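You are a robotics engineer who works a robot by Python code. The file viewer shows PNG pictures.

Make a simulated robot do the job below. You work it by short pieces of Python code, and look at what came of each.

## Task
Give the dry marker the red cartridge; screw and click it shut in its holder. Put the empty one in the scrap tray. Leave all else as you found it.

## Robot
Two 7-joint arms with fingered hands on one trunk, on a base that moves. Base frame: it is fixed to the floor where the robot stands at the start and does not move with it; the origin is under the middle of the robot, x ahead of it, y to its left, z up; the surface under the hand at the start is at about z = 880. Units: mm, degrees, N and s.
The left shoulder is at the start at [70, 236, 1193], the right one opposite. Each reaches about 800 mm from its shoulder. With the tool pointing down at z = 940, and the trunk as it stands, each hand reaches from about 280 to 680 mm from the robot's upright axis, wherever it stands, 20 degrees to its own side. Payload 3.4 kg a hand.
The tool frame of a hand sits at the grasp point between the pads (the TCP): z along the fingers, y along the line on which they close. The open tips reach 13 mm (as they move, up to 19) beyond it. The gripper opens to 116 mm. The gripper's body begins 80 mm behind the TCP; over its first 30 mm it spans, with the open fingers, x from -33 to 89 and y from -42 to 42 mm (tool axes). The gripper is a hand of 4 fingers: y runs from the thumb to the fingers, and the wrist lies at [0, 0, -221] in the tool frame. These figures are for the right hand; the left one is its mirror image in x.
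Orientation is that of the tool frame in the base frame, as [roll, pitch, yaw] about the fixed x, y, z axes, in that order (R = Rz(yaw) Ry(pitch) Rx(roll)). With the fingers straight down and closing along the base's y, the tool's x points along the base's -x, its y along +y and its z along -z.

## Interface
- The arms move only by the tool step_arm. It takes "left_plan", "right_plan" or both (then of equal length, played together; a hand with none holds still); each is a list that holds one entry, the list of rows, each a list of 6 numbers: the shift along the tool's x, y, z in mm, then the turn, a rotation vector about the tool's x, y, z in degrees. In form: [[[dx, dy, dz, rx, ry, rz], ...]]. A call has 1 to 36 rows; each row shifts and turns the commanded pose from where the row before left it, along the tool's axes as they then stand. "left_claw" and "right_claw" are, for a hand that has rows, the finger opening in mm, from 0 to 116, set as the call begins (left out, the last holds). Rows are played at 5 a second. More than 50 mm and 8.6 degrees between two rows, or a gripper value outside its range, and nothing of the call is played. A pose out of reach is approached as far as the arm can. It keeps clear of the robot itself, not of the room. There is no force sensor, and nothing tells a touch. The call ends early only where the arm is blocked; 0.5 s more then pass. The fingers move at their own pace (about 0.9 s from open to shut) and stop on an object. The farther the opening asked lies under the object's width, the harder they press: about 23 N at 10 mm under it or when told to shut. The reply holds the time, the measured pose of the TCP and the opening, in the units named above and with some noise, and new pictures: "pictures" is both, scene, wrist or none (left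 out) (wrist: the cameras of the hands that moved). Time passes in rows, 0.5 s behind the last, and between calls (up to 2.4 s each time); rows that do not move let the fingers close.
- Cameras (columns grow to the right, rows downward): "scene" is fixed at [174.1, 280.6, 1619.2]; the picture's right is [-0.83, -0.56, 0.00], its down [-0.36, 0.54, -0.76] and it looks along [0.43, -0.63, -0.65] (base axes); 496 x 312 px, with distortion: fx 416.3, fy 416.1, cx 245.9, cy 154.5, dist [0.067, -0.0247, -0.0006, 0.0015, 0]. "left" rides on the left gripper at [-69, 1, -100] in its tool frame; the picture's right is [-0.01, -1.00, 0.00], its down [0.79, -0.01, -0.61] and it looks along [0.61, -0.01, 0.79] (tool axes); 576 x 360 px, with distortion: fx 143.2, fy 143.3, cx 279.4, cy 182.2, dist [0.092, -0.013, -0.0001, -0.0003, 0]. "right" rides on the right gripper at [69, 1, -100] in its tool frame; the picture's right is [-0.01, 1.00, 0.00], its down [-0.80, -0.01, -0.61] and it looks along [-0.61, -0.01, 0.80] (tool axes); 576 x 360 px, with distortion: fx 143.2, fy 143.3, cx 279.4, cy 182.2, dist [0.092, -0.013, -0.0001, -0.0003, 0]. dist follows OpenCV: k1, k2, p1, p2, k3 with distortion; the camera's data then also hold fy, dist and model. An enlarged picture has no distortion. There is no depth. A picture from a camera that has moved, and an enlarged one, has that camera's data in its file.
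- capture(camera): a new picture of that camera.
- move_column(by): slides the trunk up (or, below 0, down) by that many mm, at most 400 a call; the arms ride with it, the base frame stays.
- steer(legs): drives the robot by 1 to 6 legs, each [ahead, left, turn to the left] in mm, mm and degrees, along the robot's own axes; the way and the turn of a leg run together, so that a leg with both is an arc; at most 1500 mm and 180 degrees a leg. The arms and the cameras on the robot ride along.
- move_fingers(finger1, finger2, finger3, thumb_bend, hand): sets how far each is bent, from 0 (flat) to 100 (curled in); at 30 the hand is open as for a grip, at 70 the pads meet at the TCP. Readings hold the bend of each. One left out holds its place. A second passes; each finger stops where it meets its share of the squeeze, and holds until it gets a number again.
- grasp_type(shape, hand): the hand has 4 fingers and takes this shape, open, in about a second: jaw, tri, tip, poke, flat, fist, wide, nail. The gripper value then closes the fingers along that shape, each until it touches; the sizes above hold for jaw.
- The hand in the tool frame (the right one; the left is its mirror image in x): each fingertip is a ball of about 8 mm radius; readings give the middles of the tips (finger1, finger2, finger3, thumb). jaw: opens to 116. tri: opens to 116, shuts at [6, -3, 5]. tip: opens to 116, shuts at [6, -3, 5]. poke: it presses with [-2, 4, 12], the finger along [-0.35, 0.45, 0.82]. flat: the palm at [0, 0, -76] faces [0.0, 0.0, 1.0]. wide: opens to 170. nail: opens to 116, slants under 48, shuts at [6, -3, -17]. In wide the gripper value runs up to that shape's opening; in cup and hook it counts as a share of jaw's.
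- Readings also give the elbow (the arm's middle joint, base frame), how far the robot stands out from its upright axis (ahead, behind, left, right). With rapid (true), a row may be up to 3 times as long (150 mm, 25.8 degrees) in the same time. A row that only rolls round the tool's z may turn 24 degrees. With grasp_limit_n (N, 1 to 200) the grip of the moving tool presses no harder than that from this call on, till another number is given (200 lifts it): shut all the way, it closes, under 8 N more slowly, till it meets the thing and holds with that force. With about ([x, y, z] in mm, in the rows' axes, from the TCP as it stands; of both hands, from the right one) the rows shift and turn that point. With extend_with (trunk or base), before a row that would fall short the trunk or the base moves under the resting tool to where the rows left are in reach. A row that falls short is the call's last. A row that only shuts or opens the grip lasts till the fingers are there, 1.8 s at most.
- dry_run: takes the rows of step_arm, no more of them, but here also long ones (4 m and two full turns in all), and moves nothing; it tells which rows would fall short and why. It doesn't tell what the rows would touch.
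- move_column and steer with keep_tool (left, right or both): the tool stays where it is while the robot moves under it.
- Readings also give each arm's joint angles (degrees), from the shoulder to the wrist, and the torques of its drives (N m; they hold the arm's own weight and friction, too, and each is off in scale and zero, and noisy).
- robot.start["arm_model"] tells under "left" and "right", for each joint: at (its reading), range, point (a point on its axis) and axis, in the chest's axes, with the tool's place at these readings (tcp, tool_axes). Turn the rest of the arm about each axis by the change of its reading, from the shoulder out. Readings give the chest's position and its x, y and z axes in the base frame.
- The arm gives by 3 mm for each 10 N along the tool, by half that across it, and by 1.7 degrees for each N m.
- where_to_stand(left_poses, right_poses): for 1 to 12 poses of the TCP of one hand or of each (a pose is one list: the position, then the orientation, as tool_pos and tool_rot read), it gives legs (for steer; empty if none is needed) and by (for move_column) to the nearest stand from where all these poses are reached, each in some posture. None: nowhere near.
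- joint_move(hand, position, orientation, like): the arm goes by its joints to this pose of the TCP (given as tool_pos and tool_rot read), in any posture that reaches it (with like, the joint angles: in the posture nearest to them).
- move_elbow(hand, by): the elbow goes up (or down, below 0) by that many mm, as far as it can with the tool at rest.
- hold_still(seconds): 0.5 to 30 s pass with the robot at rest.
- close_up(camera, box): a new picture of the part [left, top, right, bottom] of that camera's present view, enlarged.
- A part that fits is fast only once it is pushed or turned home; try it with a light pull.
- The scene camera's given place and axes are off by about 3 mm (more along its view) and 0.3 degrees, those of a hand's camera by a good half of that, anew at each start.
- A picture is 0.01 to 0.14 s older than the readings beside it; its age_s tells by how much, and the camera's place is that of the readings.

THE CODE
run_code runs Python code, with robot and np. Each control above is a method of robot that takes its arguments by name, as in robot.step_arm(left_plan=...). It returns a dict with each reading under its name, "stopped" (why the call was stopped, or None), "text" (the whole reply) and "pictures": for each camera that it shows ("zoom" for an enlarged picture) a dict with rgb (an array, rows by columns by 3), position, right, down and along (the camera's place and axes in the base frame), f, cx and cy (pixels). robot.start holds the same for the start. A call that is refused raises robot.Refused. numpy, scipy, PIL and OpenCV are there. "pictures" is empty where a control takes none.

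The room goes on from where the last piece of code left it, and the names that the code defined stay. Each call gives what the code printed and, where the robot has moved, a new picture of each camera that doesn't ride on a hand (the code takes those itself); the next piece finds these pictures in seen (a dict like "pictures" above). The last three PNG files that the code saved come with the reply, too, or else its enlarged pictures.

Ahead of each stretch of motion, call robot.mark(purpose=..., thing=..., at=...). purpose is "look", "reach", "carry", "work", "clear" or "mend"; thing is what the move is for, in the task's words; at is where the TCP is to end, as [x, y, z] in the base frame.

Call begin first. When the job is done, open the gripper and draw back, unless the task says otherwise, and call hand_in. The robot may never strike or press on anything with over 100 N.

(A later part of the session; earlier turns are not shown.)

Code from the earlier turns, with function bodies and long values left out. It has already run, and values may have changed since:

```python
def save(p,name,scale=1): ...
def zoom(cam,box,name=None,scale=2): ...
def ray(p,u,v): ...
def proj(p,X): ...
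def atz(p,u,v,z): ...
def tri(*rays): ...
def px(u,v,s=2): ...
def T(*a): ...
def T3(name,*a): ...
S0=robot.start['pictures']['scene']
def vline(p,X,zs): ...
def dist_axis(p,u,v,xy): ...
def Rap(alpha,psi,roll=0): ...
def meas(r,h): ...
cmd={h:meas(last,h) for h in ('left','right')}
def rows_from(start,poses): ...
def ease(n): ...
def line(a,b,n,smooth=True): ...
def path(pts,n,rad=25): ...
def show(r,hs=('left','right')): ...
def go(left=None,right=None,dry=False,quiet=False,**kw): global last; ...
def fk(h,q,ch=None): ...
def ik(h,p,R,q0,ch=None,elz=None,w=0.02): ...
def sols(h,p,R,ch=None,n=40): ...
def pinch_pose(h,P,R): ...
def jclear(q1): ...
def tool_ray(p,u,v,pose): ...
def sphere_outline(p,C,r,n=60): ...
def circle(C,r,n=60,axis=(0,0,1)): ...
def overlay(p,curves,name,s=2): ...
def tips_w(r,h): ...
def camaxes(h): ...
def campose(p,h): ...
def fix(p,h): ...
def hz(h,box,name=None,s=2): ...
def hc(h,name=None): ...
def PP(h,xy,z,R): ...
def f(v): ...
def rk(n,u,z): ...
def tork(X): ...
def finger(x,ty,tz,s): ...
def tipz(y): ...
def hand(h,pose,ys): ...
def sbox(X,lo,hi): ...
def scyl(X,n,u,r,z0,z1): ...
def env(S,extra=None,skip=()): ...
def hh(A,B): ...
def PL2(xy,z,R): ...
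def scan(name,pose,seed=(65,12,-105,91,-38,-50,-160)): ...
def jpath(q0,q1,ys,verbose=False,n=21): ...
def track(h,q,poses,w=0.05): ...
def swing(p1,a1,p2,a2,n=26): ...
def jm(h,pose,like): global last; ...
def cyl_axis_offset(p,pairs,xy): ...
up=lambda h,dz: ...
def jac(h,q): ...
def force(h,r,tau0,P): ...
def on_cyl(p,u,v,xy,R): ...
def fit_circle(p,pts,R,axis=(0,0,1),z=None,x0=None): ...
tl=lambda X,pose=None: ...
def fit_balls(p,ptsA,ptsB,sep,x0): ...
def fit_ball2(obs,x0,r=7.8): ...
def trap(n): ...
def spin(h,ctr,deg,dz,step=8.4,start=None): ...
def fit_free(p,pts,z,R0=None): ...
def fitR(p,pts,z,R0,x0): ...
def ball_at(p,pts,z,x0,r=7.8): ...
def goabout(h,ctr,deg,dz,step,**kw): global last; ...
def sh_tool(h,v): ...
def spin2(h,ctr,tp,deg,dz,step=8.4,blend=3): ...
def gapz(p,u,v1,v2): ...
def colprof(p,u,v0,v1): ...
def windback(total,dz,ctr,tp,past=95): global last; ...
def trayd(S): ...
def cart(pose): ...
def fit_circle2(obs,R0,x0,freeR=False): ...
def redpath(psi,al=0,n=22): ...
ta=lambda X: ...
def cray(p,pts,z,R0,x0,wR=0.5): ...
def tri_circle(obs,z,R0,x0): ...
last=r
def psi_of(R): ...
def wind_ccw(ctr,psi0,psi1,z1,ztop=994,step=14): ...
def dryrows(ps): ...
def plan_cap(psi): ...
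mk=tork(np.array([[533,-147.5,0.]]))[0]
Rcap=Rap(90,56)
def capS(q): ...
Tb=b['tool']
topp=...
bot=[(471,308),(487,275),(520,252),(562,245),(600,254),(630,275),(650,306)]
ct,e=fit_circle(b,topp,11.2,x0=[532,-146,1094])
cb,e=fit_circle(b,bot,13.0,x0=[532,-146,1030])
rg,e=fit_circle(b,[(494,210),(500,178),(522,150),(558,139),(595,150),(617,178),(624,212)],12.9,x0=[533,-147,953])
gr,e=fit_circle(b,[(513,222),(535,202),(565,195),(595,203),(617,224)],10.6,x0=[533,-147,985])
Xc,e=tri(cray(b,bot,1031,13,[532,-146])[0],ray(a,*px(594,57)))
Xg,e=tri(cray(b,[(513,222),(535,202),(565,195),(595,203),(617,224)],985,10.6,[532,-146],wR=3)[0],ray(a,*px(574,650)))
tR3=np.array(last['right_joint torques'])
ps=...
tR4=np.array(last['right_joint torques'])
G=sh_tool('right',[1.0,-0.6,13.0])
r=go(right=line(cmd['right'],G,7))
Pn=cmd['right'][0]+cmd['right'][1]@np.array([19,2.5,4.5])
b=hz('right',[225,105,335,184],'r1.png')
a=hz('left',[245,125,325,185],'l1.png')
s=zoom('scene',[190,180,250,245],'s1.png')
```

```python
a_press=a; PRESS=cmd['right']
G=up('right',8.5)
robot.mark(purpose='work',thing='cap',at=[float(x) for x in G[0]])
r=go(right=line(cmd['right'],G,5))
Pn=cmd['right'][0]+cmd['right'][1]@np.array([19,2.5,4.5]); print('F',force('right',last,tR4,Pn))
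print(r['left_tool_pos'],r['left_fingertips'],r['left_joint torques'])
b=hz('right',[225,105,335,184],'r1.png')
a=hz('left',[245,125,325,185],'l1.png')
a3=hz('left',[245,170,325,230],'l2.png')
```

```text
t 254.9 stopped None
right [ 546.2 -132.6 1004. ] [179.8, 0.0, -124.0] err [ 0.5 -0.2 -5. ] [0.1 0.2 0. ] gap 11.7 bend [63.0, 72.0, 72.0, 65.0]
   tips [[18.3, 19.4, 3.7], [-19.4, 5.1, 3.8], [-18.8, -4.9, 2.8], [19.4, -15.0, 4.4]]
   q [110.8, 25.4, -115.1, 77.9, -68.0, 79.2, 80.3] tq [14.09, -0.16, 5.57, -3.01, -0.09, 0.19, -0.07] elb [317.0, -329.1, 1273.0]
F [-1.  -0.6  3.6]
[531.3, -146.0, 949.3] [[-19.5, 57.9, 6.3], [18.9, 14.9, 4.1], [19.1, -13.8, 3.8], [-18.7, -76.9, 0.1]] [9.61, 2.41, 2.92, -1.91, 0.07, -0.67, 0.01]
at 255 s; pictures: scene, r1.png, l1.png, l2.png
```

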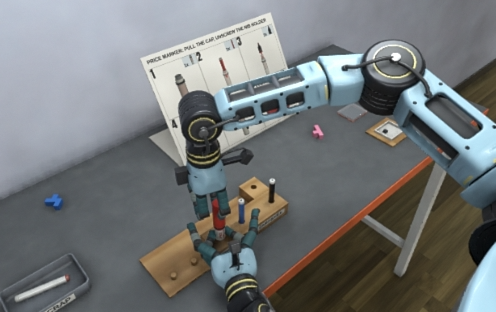

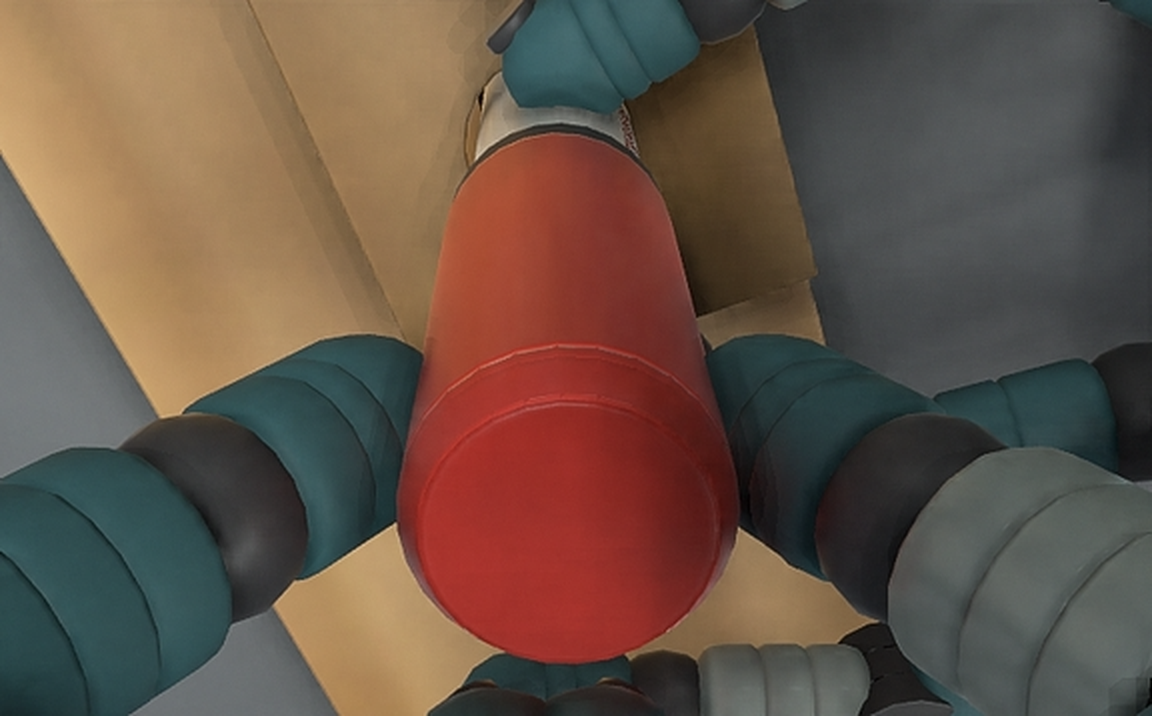

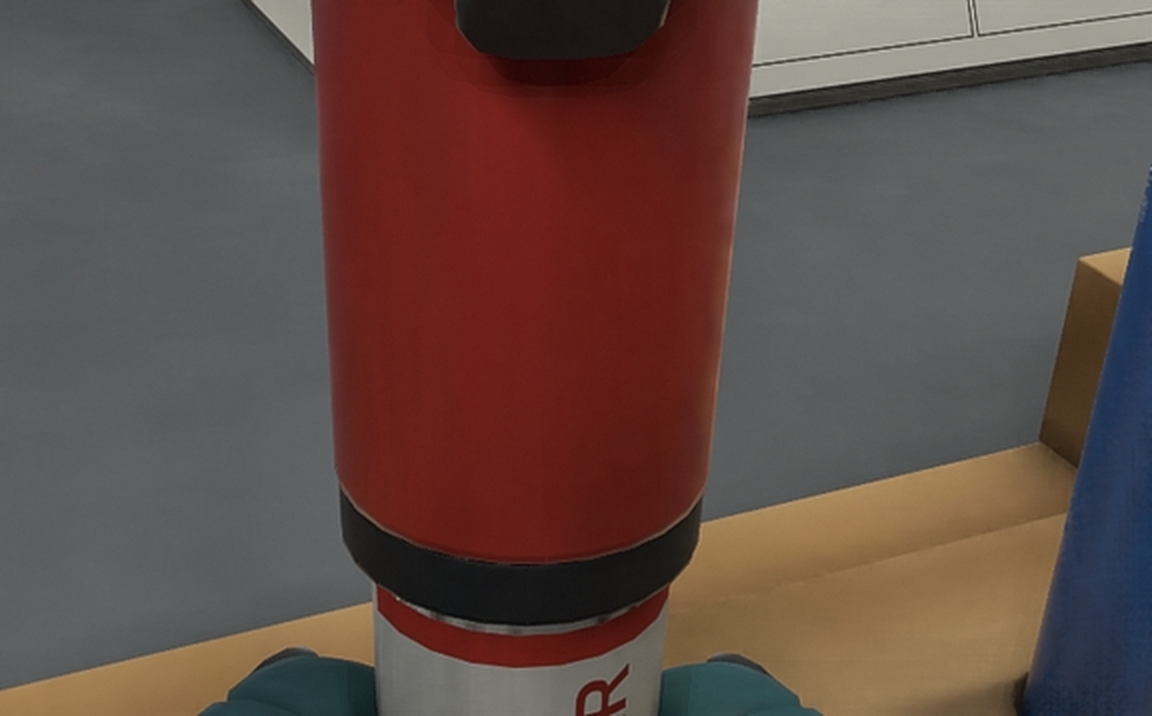

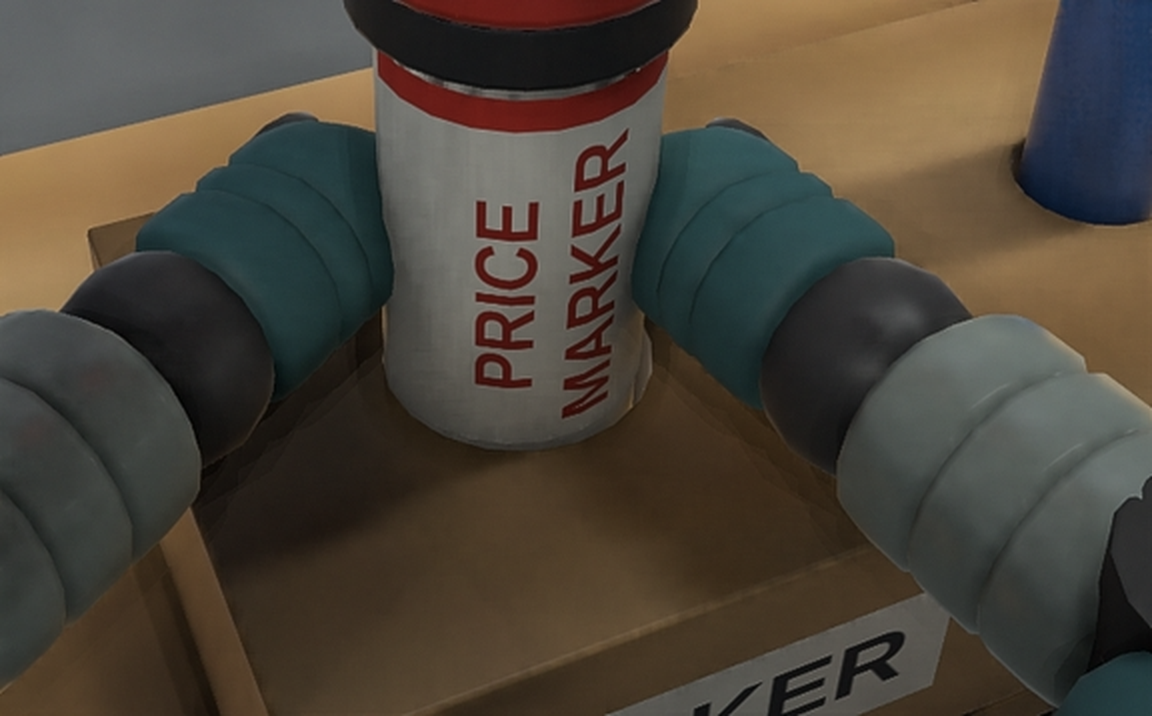

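```python
SEAT=up('right',-4.0)
R0_=SEAT
rp=[R0_]*2+path([R0_,(R0_[0]+np.array([0,0,55]),Rcap),(R0_[0]+np.array([-60,-130,110]),Rap(90,30))],16,rad=25)
L0_=cmd['left']
lp=[L0_]*2+path([L0_,sh_tool('left',[-4,0,-45]),(L0_[0]+L0_[1]@np.array([0,0,-115])+np.array([0,15,45]),L0_[1])],16,rad=20)
mkx=dict(mk=(mk[0],mk[1],13.5,915,1020))
print('right',[min(env(hand('right',q,[33]*4),extra=mkx).values()) for q in rp])
print('left',[min(env(hand('left',q,[36]*4),extra=mkx).values()) for q in lp])
print('left closing',[min(env(hand('left',L0_,[y,36,36,y]),extra=mkx).values()) for y in (77,66,55,45,36)])
print('hh',[round(hh(hand('right',q,[33]*4),hand('left',l,[40,36,36,40])),0) for q,l in zip(rp,lp)])
go(left=lp,right=rp,dry=True)
```

```text
right [8.9, 8.9, 8.9, 8.9, 9.5, 15.8, 25.3, 34.8, 40.0, 44.8, 51.6, 60.1, 70.0, 80.5, 90.4, 99.1, 105.8, 109.9]
left [5.1, 5.1, 5.5, 6.2, 7.1, 10.1, 16.4, 21.1, 24.7, 30.9, 38.7, 47.0, 55.3, 63.1, 70.1, 76.0, 78.7, 80.2]
left closing [5.1, 5.1, 5.1, 5.1, 5.1]
hh [17.0, 17.0, 22.0, 29.0, 39.0, 51.0, 62.0, 72.0, 77.0, 83.0, 92.0, 102.0, 112.0, 124.0, 136.0, 146.0, 154.0, 159.0]
left_plan 18 max step 11.6 0.0
right_plan 18 max step 17.8 3.0
every row is in reach
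left fingertips at the last pose, as now bent (base frame): [[480.0, -18.0, 1013.0], [453.0, -50.0, 975.0], [435.0, -73.0, 975.0], [393.0, -119.0, 1013.0]]
right fingertips at the last pose, as now bent (base frame): [[460.0, -255.0, 1107.0], [500.0, -248.0, 1107.0], [505.0, -256.0, 1108.0], [477.0, -284.0, 1107.0]]
at 255 s; pictures: scene
```

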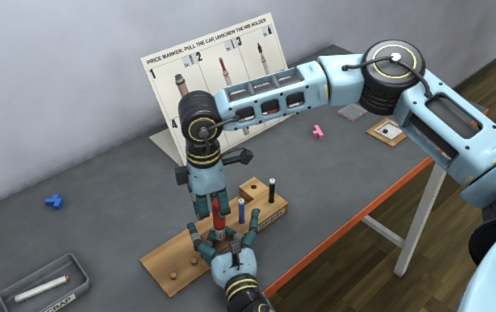

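```python
robot.mark(purpose='work',thing='marker',at=[float(x) for x in SEAT[0]])
r=go(right=line(cmd['right'],SEAT,2),quiet=True)
Pn=cmd['right'][0]+cmd['right'][1]@np.array([19,2.5,4.5]); print('F',force('right',last,tR4,Pn))
robot.mark(purpose='clear',thing='marker',at=[float(x) for x in rp[-1][0]])
r=go(left=[lp[0]]+lp,right=[rp[0]]+rp,left_claw=56,right_claw=50)
a=hz('left',[220,110,350,220],'l1.png')
s=zoom('scene',[130,165,300,300],'s1.png')
s2=zoom('scene',[0,245,100,312],'s0.png')
```

```text
F [-0.9 -1.1 -2.1]
t 261.1 stopped None
left [440.1 -58.9 992.9] [-171.7, 89.8, 150.4] err [ 0.1  0.6 -0.3] [0.1 0.2 0.1] gap 55.9 bend [50.0, 51.0, 51.0, 50.0]
   tips [[-18.6, 36.4, 5.7], [18.8, 36.2, 4.4], [19.5, -35.3, 4.8], [-19.2, -36.2, 4.1]]
   q [91.5, 19.7, -133.8, 124.8, -35.5, -78.1, -143.9] tq [8.32, 0.55, 3.58, 0.54, -0.84, -0.55, 0.05] elb [335.8, 308.6, 1179.9]
right [ 485.3 -261.4 1111.5] [179.8, 0.0, -149.9] err [-0.4  1.  -3.5] [0.2 0.1 0.1] gap 49.9 bend [53.0, 53.0, 53.0, 53.0]
   tips [[19.2, 33.0, 3.2], [-18.9, 32.6, 4.9], [-19.3, -33.6, 4.8], [19.1, -32.6, 5.1]]
   q [129.7, 49.8, -117.9, 93.8, -65.3, 92.4, 98.3] tq [10.72, -2.59, 5.21, -2.56, -0.17, 0.01, -0.06] elb [228.5, -428.5, 1308.5]
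at 261 s; pictures: scene, l1.png, s1.png, s0.png
```

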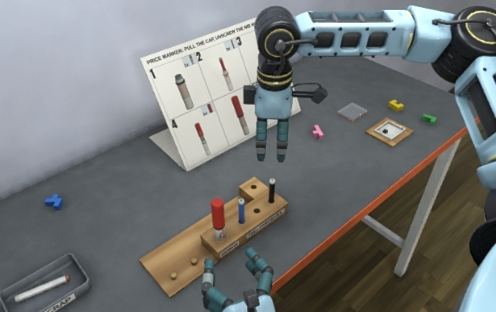

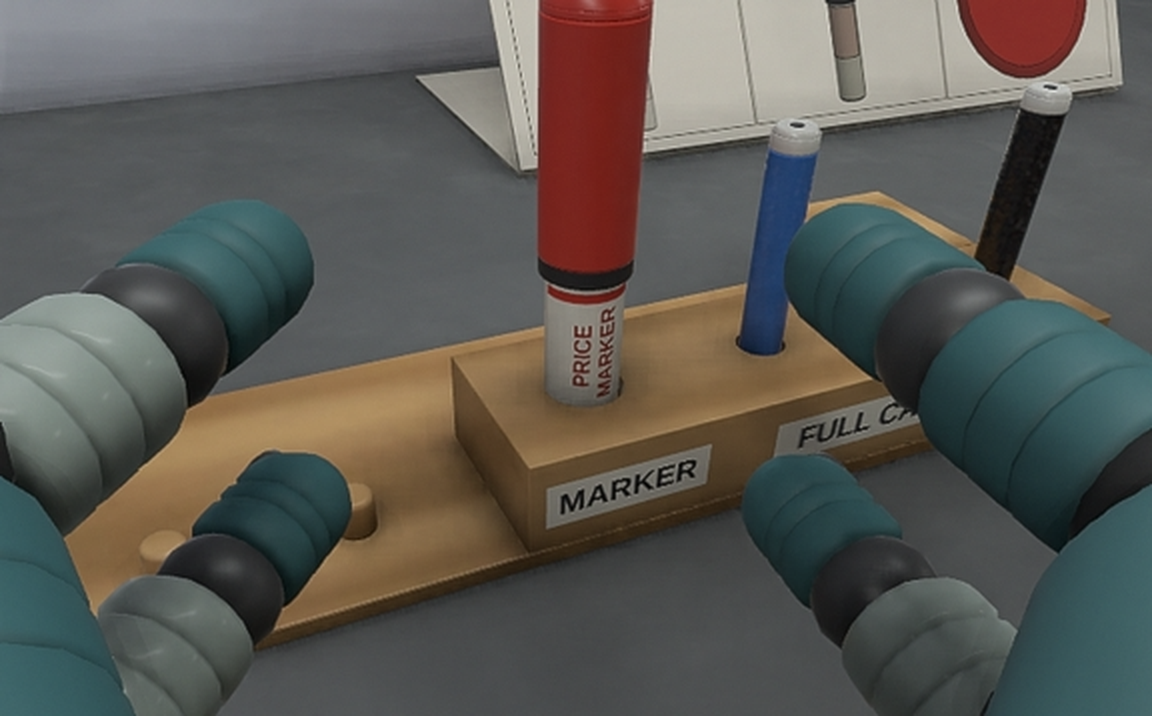

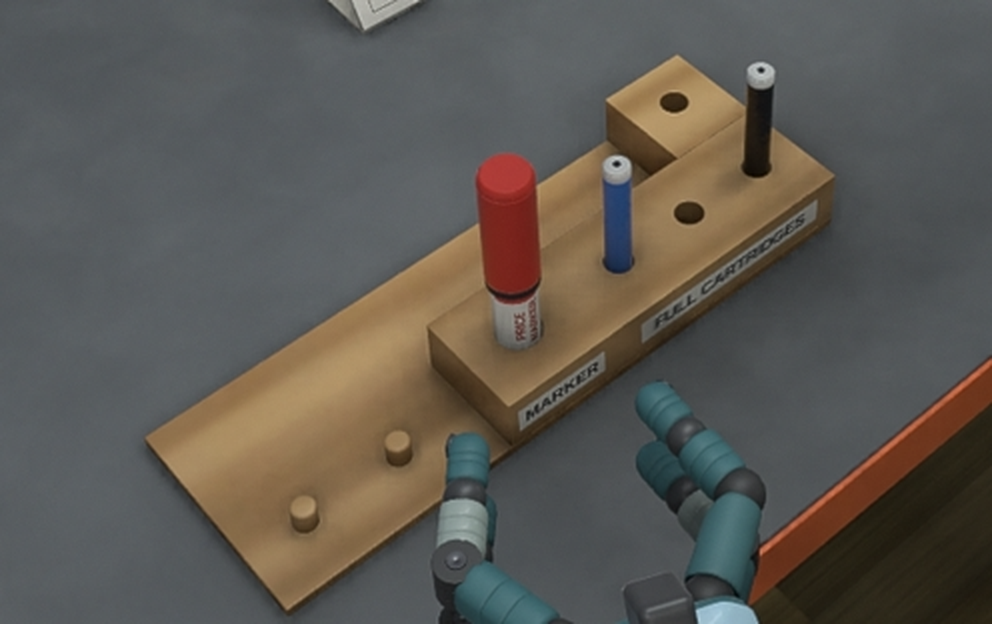

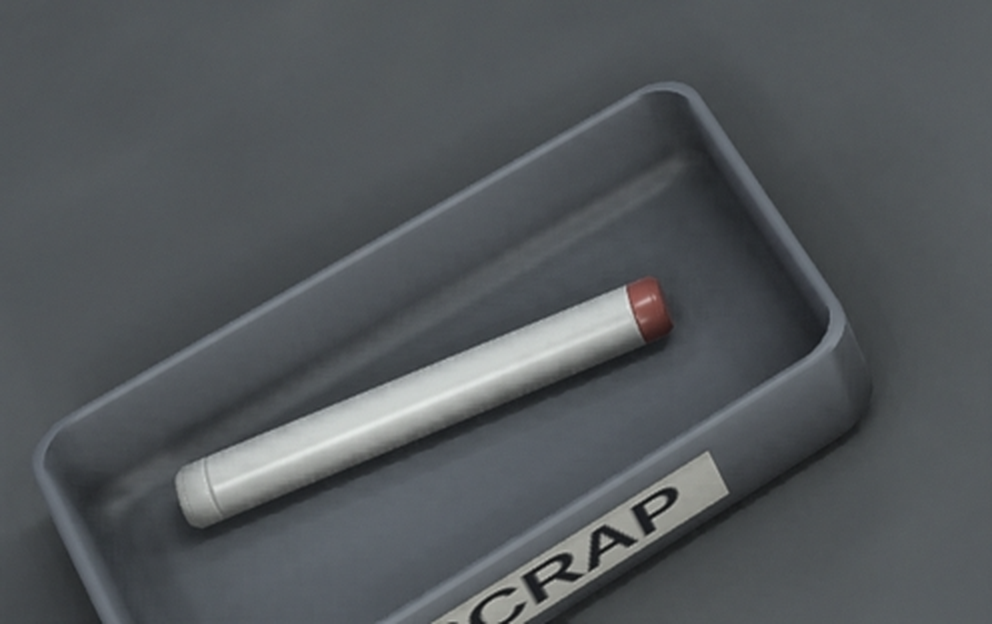

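```python
from PIL import Image
s=robot.capture(camera='scene')['pictures']['scene']
Image.fromarray(np.vstack([S0['rgb'],s['rgb']]).astype('uint8')).resize((992,1248),Image.LANCZOS).save('a.png')
c1=S0['rgb'][185:255,190:290]; c2=s['rgb'][185:255,190:290]
Image.fromarray(np.hstack([c1,c2]).astype('uint8')).resize((1200,420),Image.BICUBIC).save('b.png')
a=hz('left',[262,135,306,177],'c.png')
```

```text
at 261 s; pictures: a.png, b.png, c.png
```

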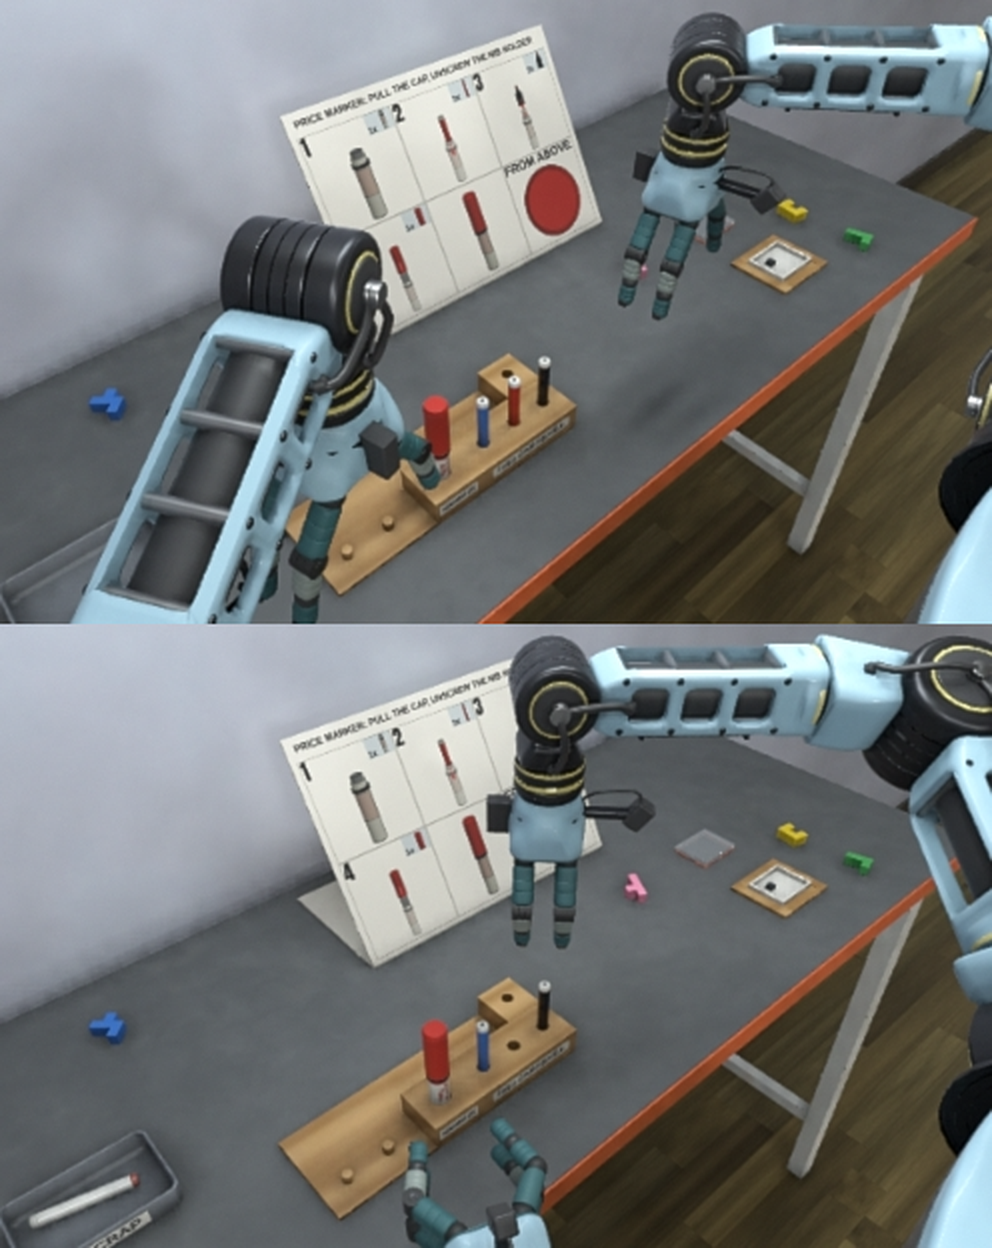

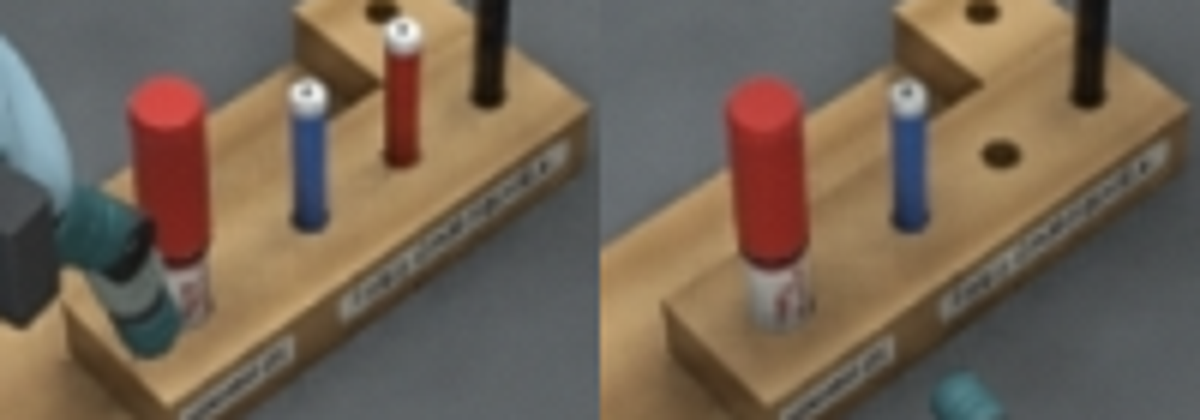

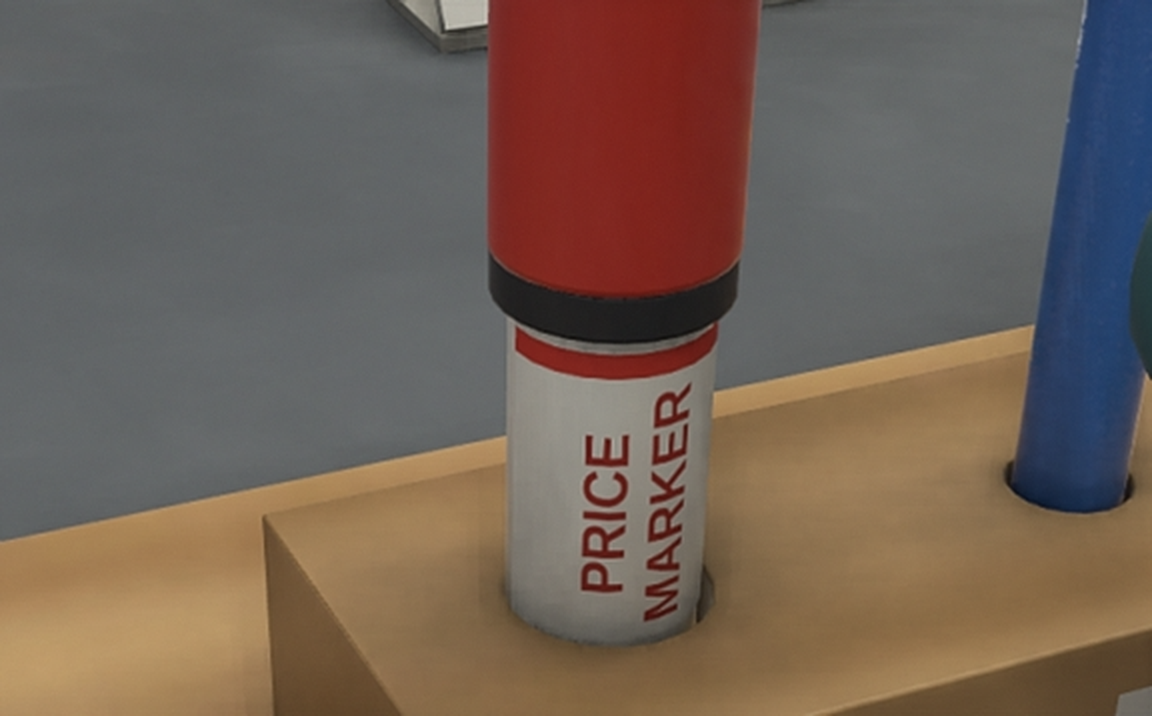

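Request:
hand_in()

```text
Handed in.
```

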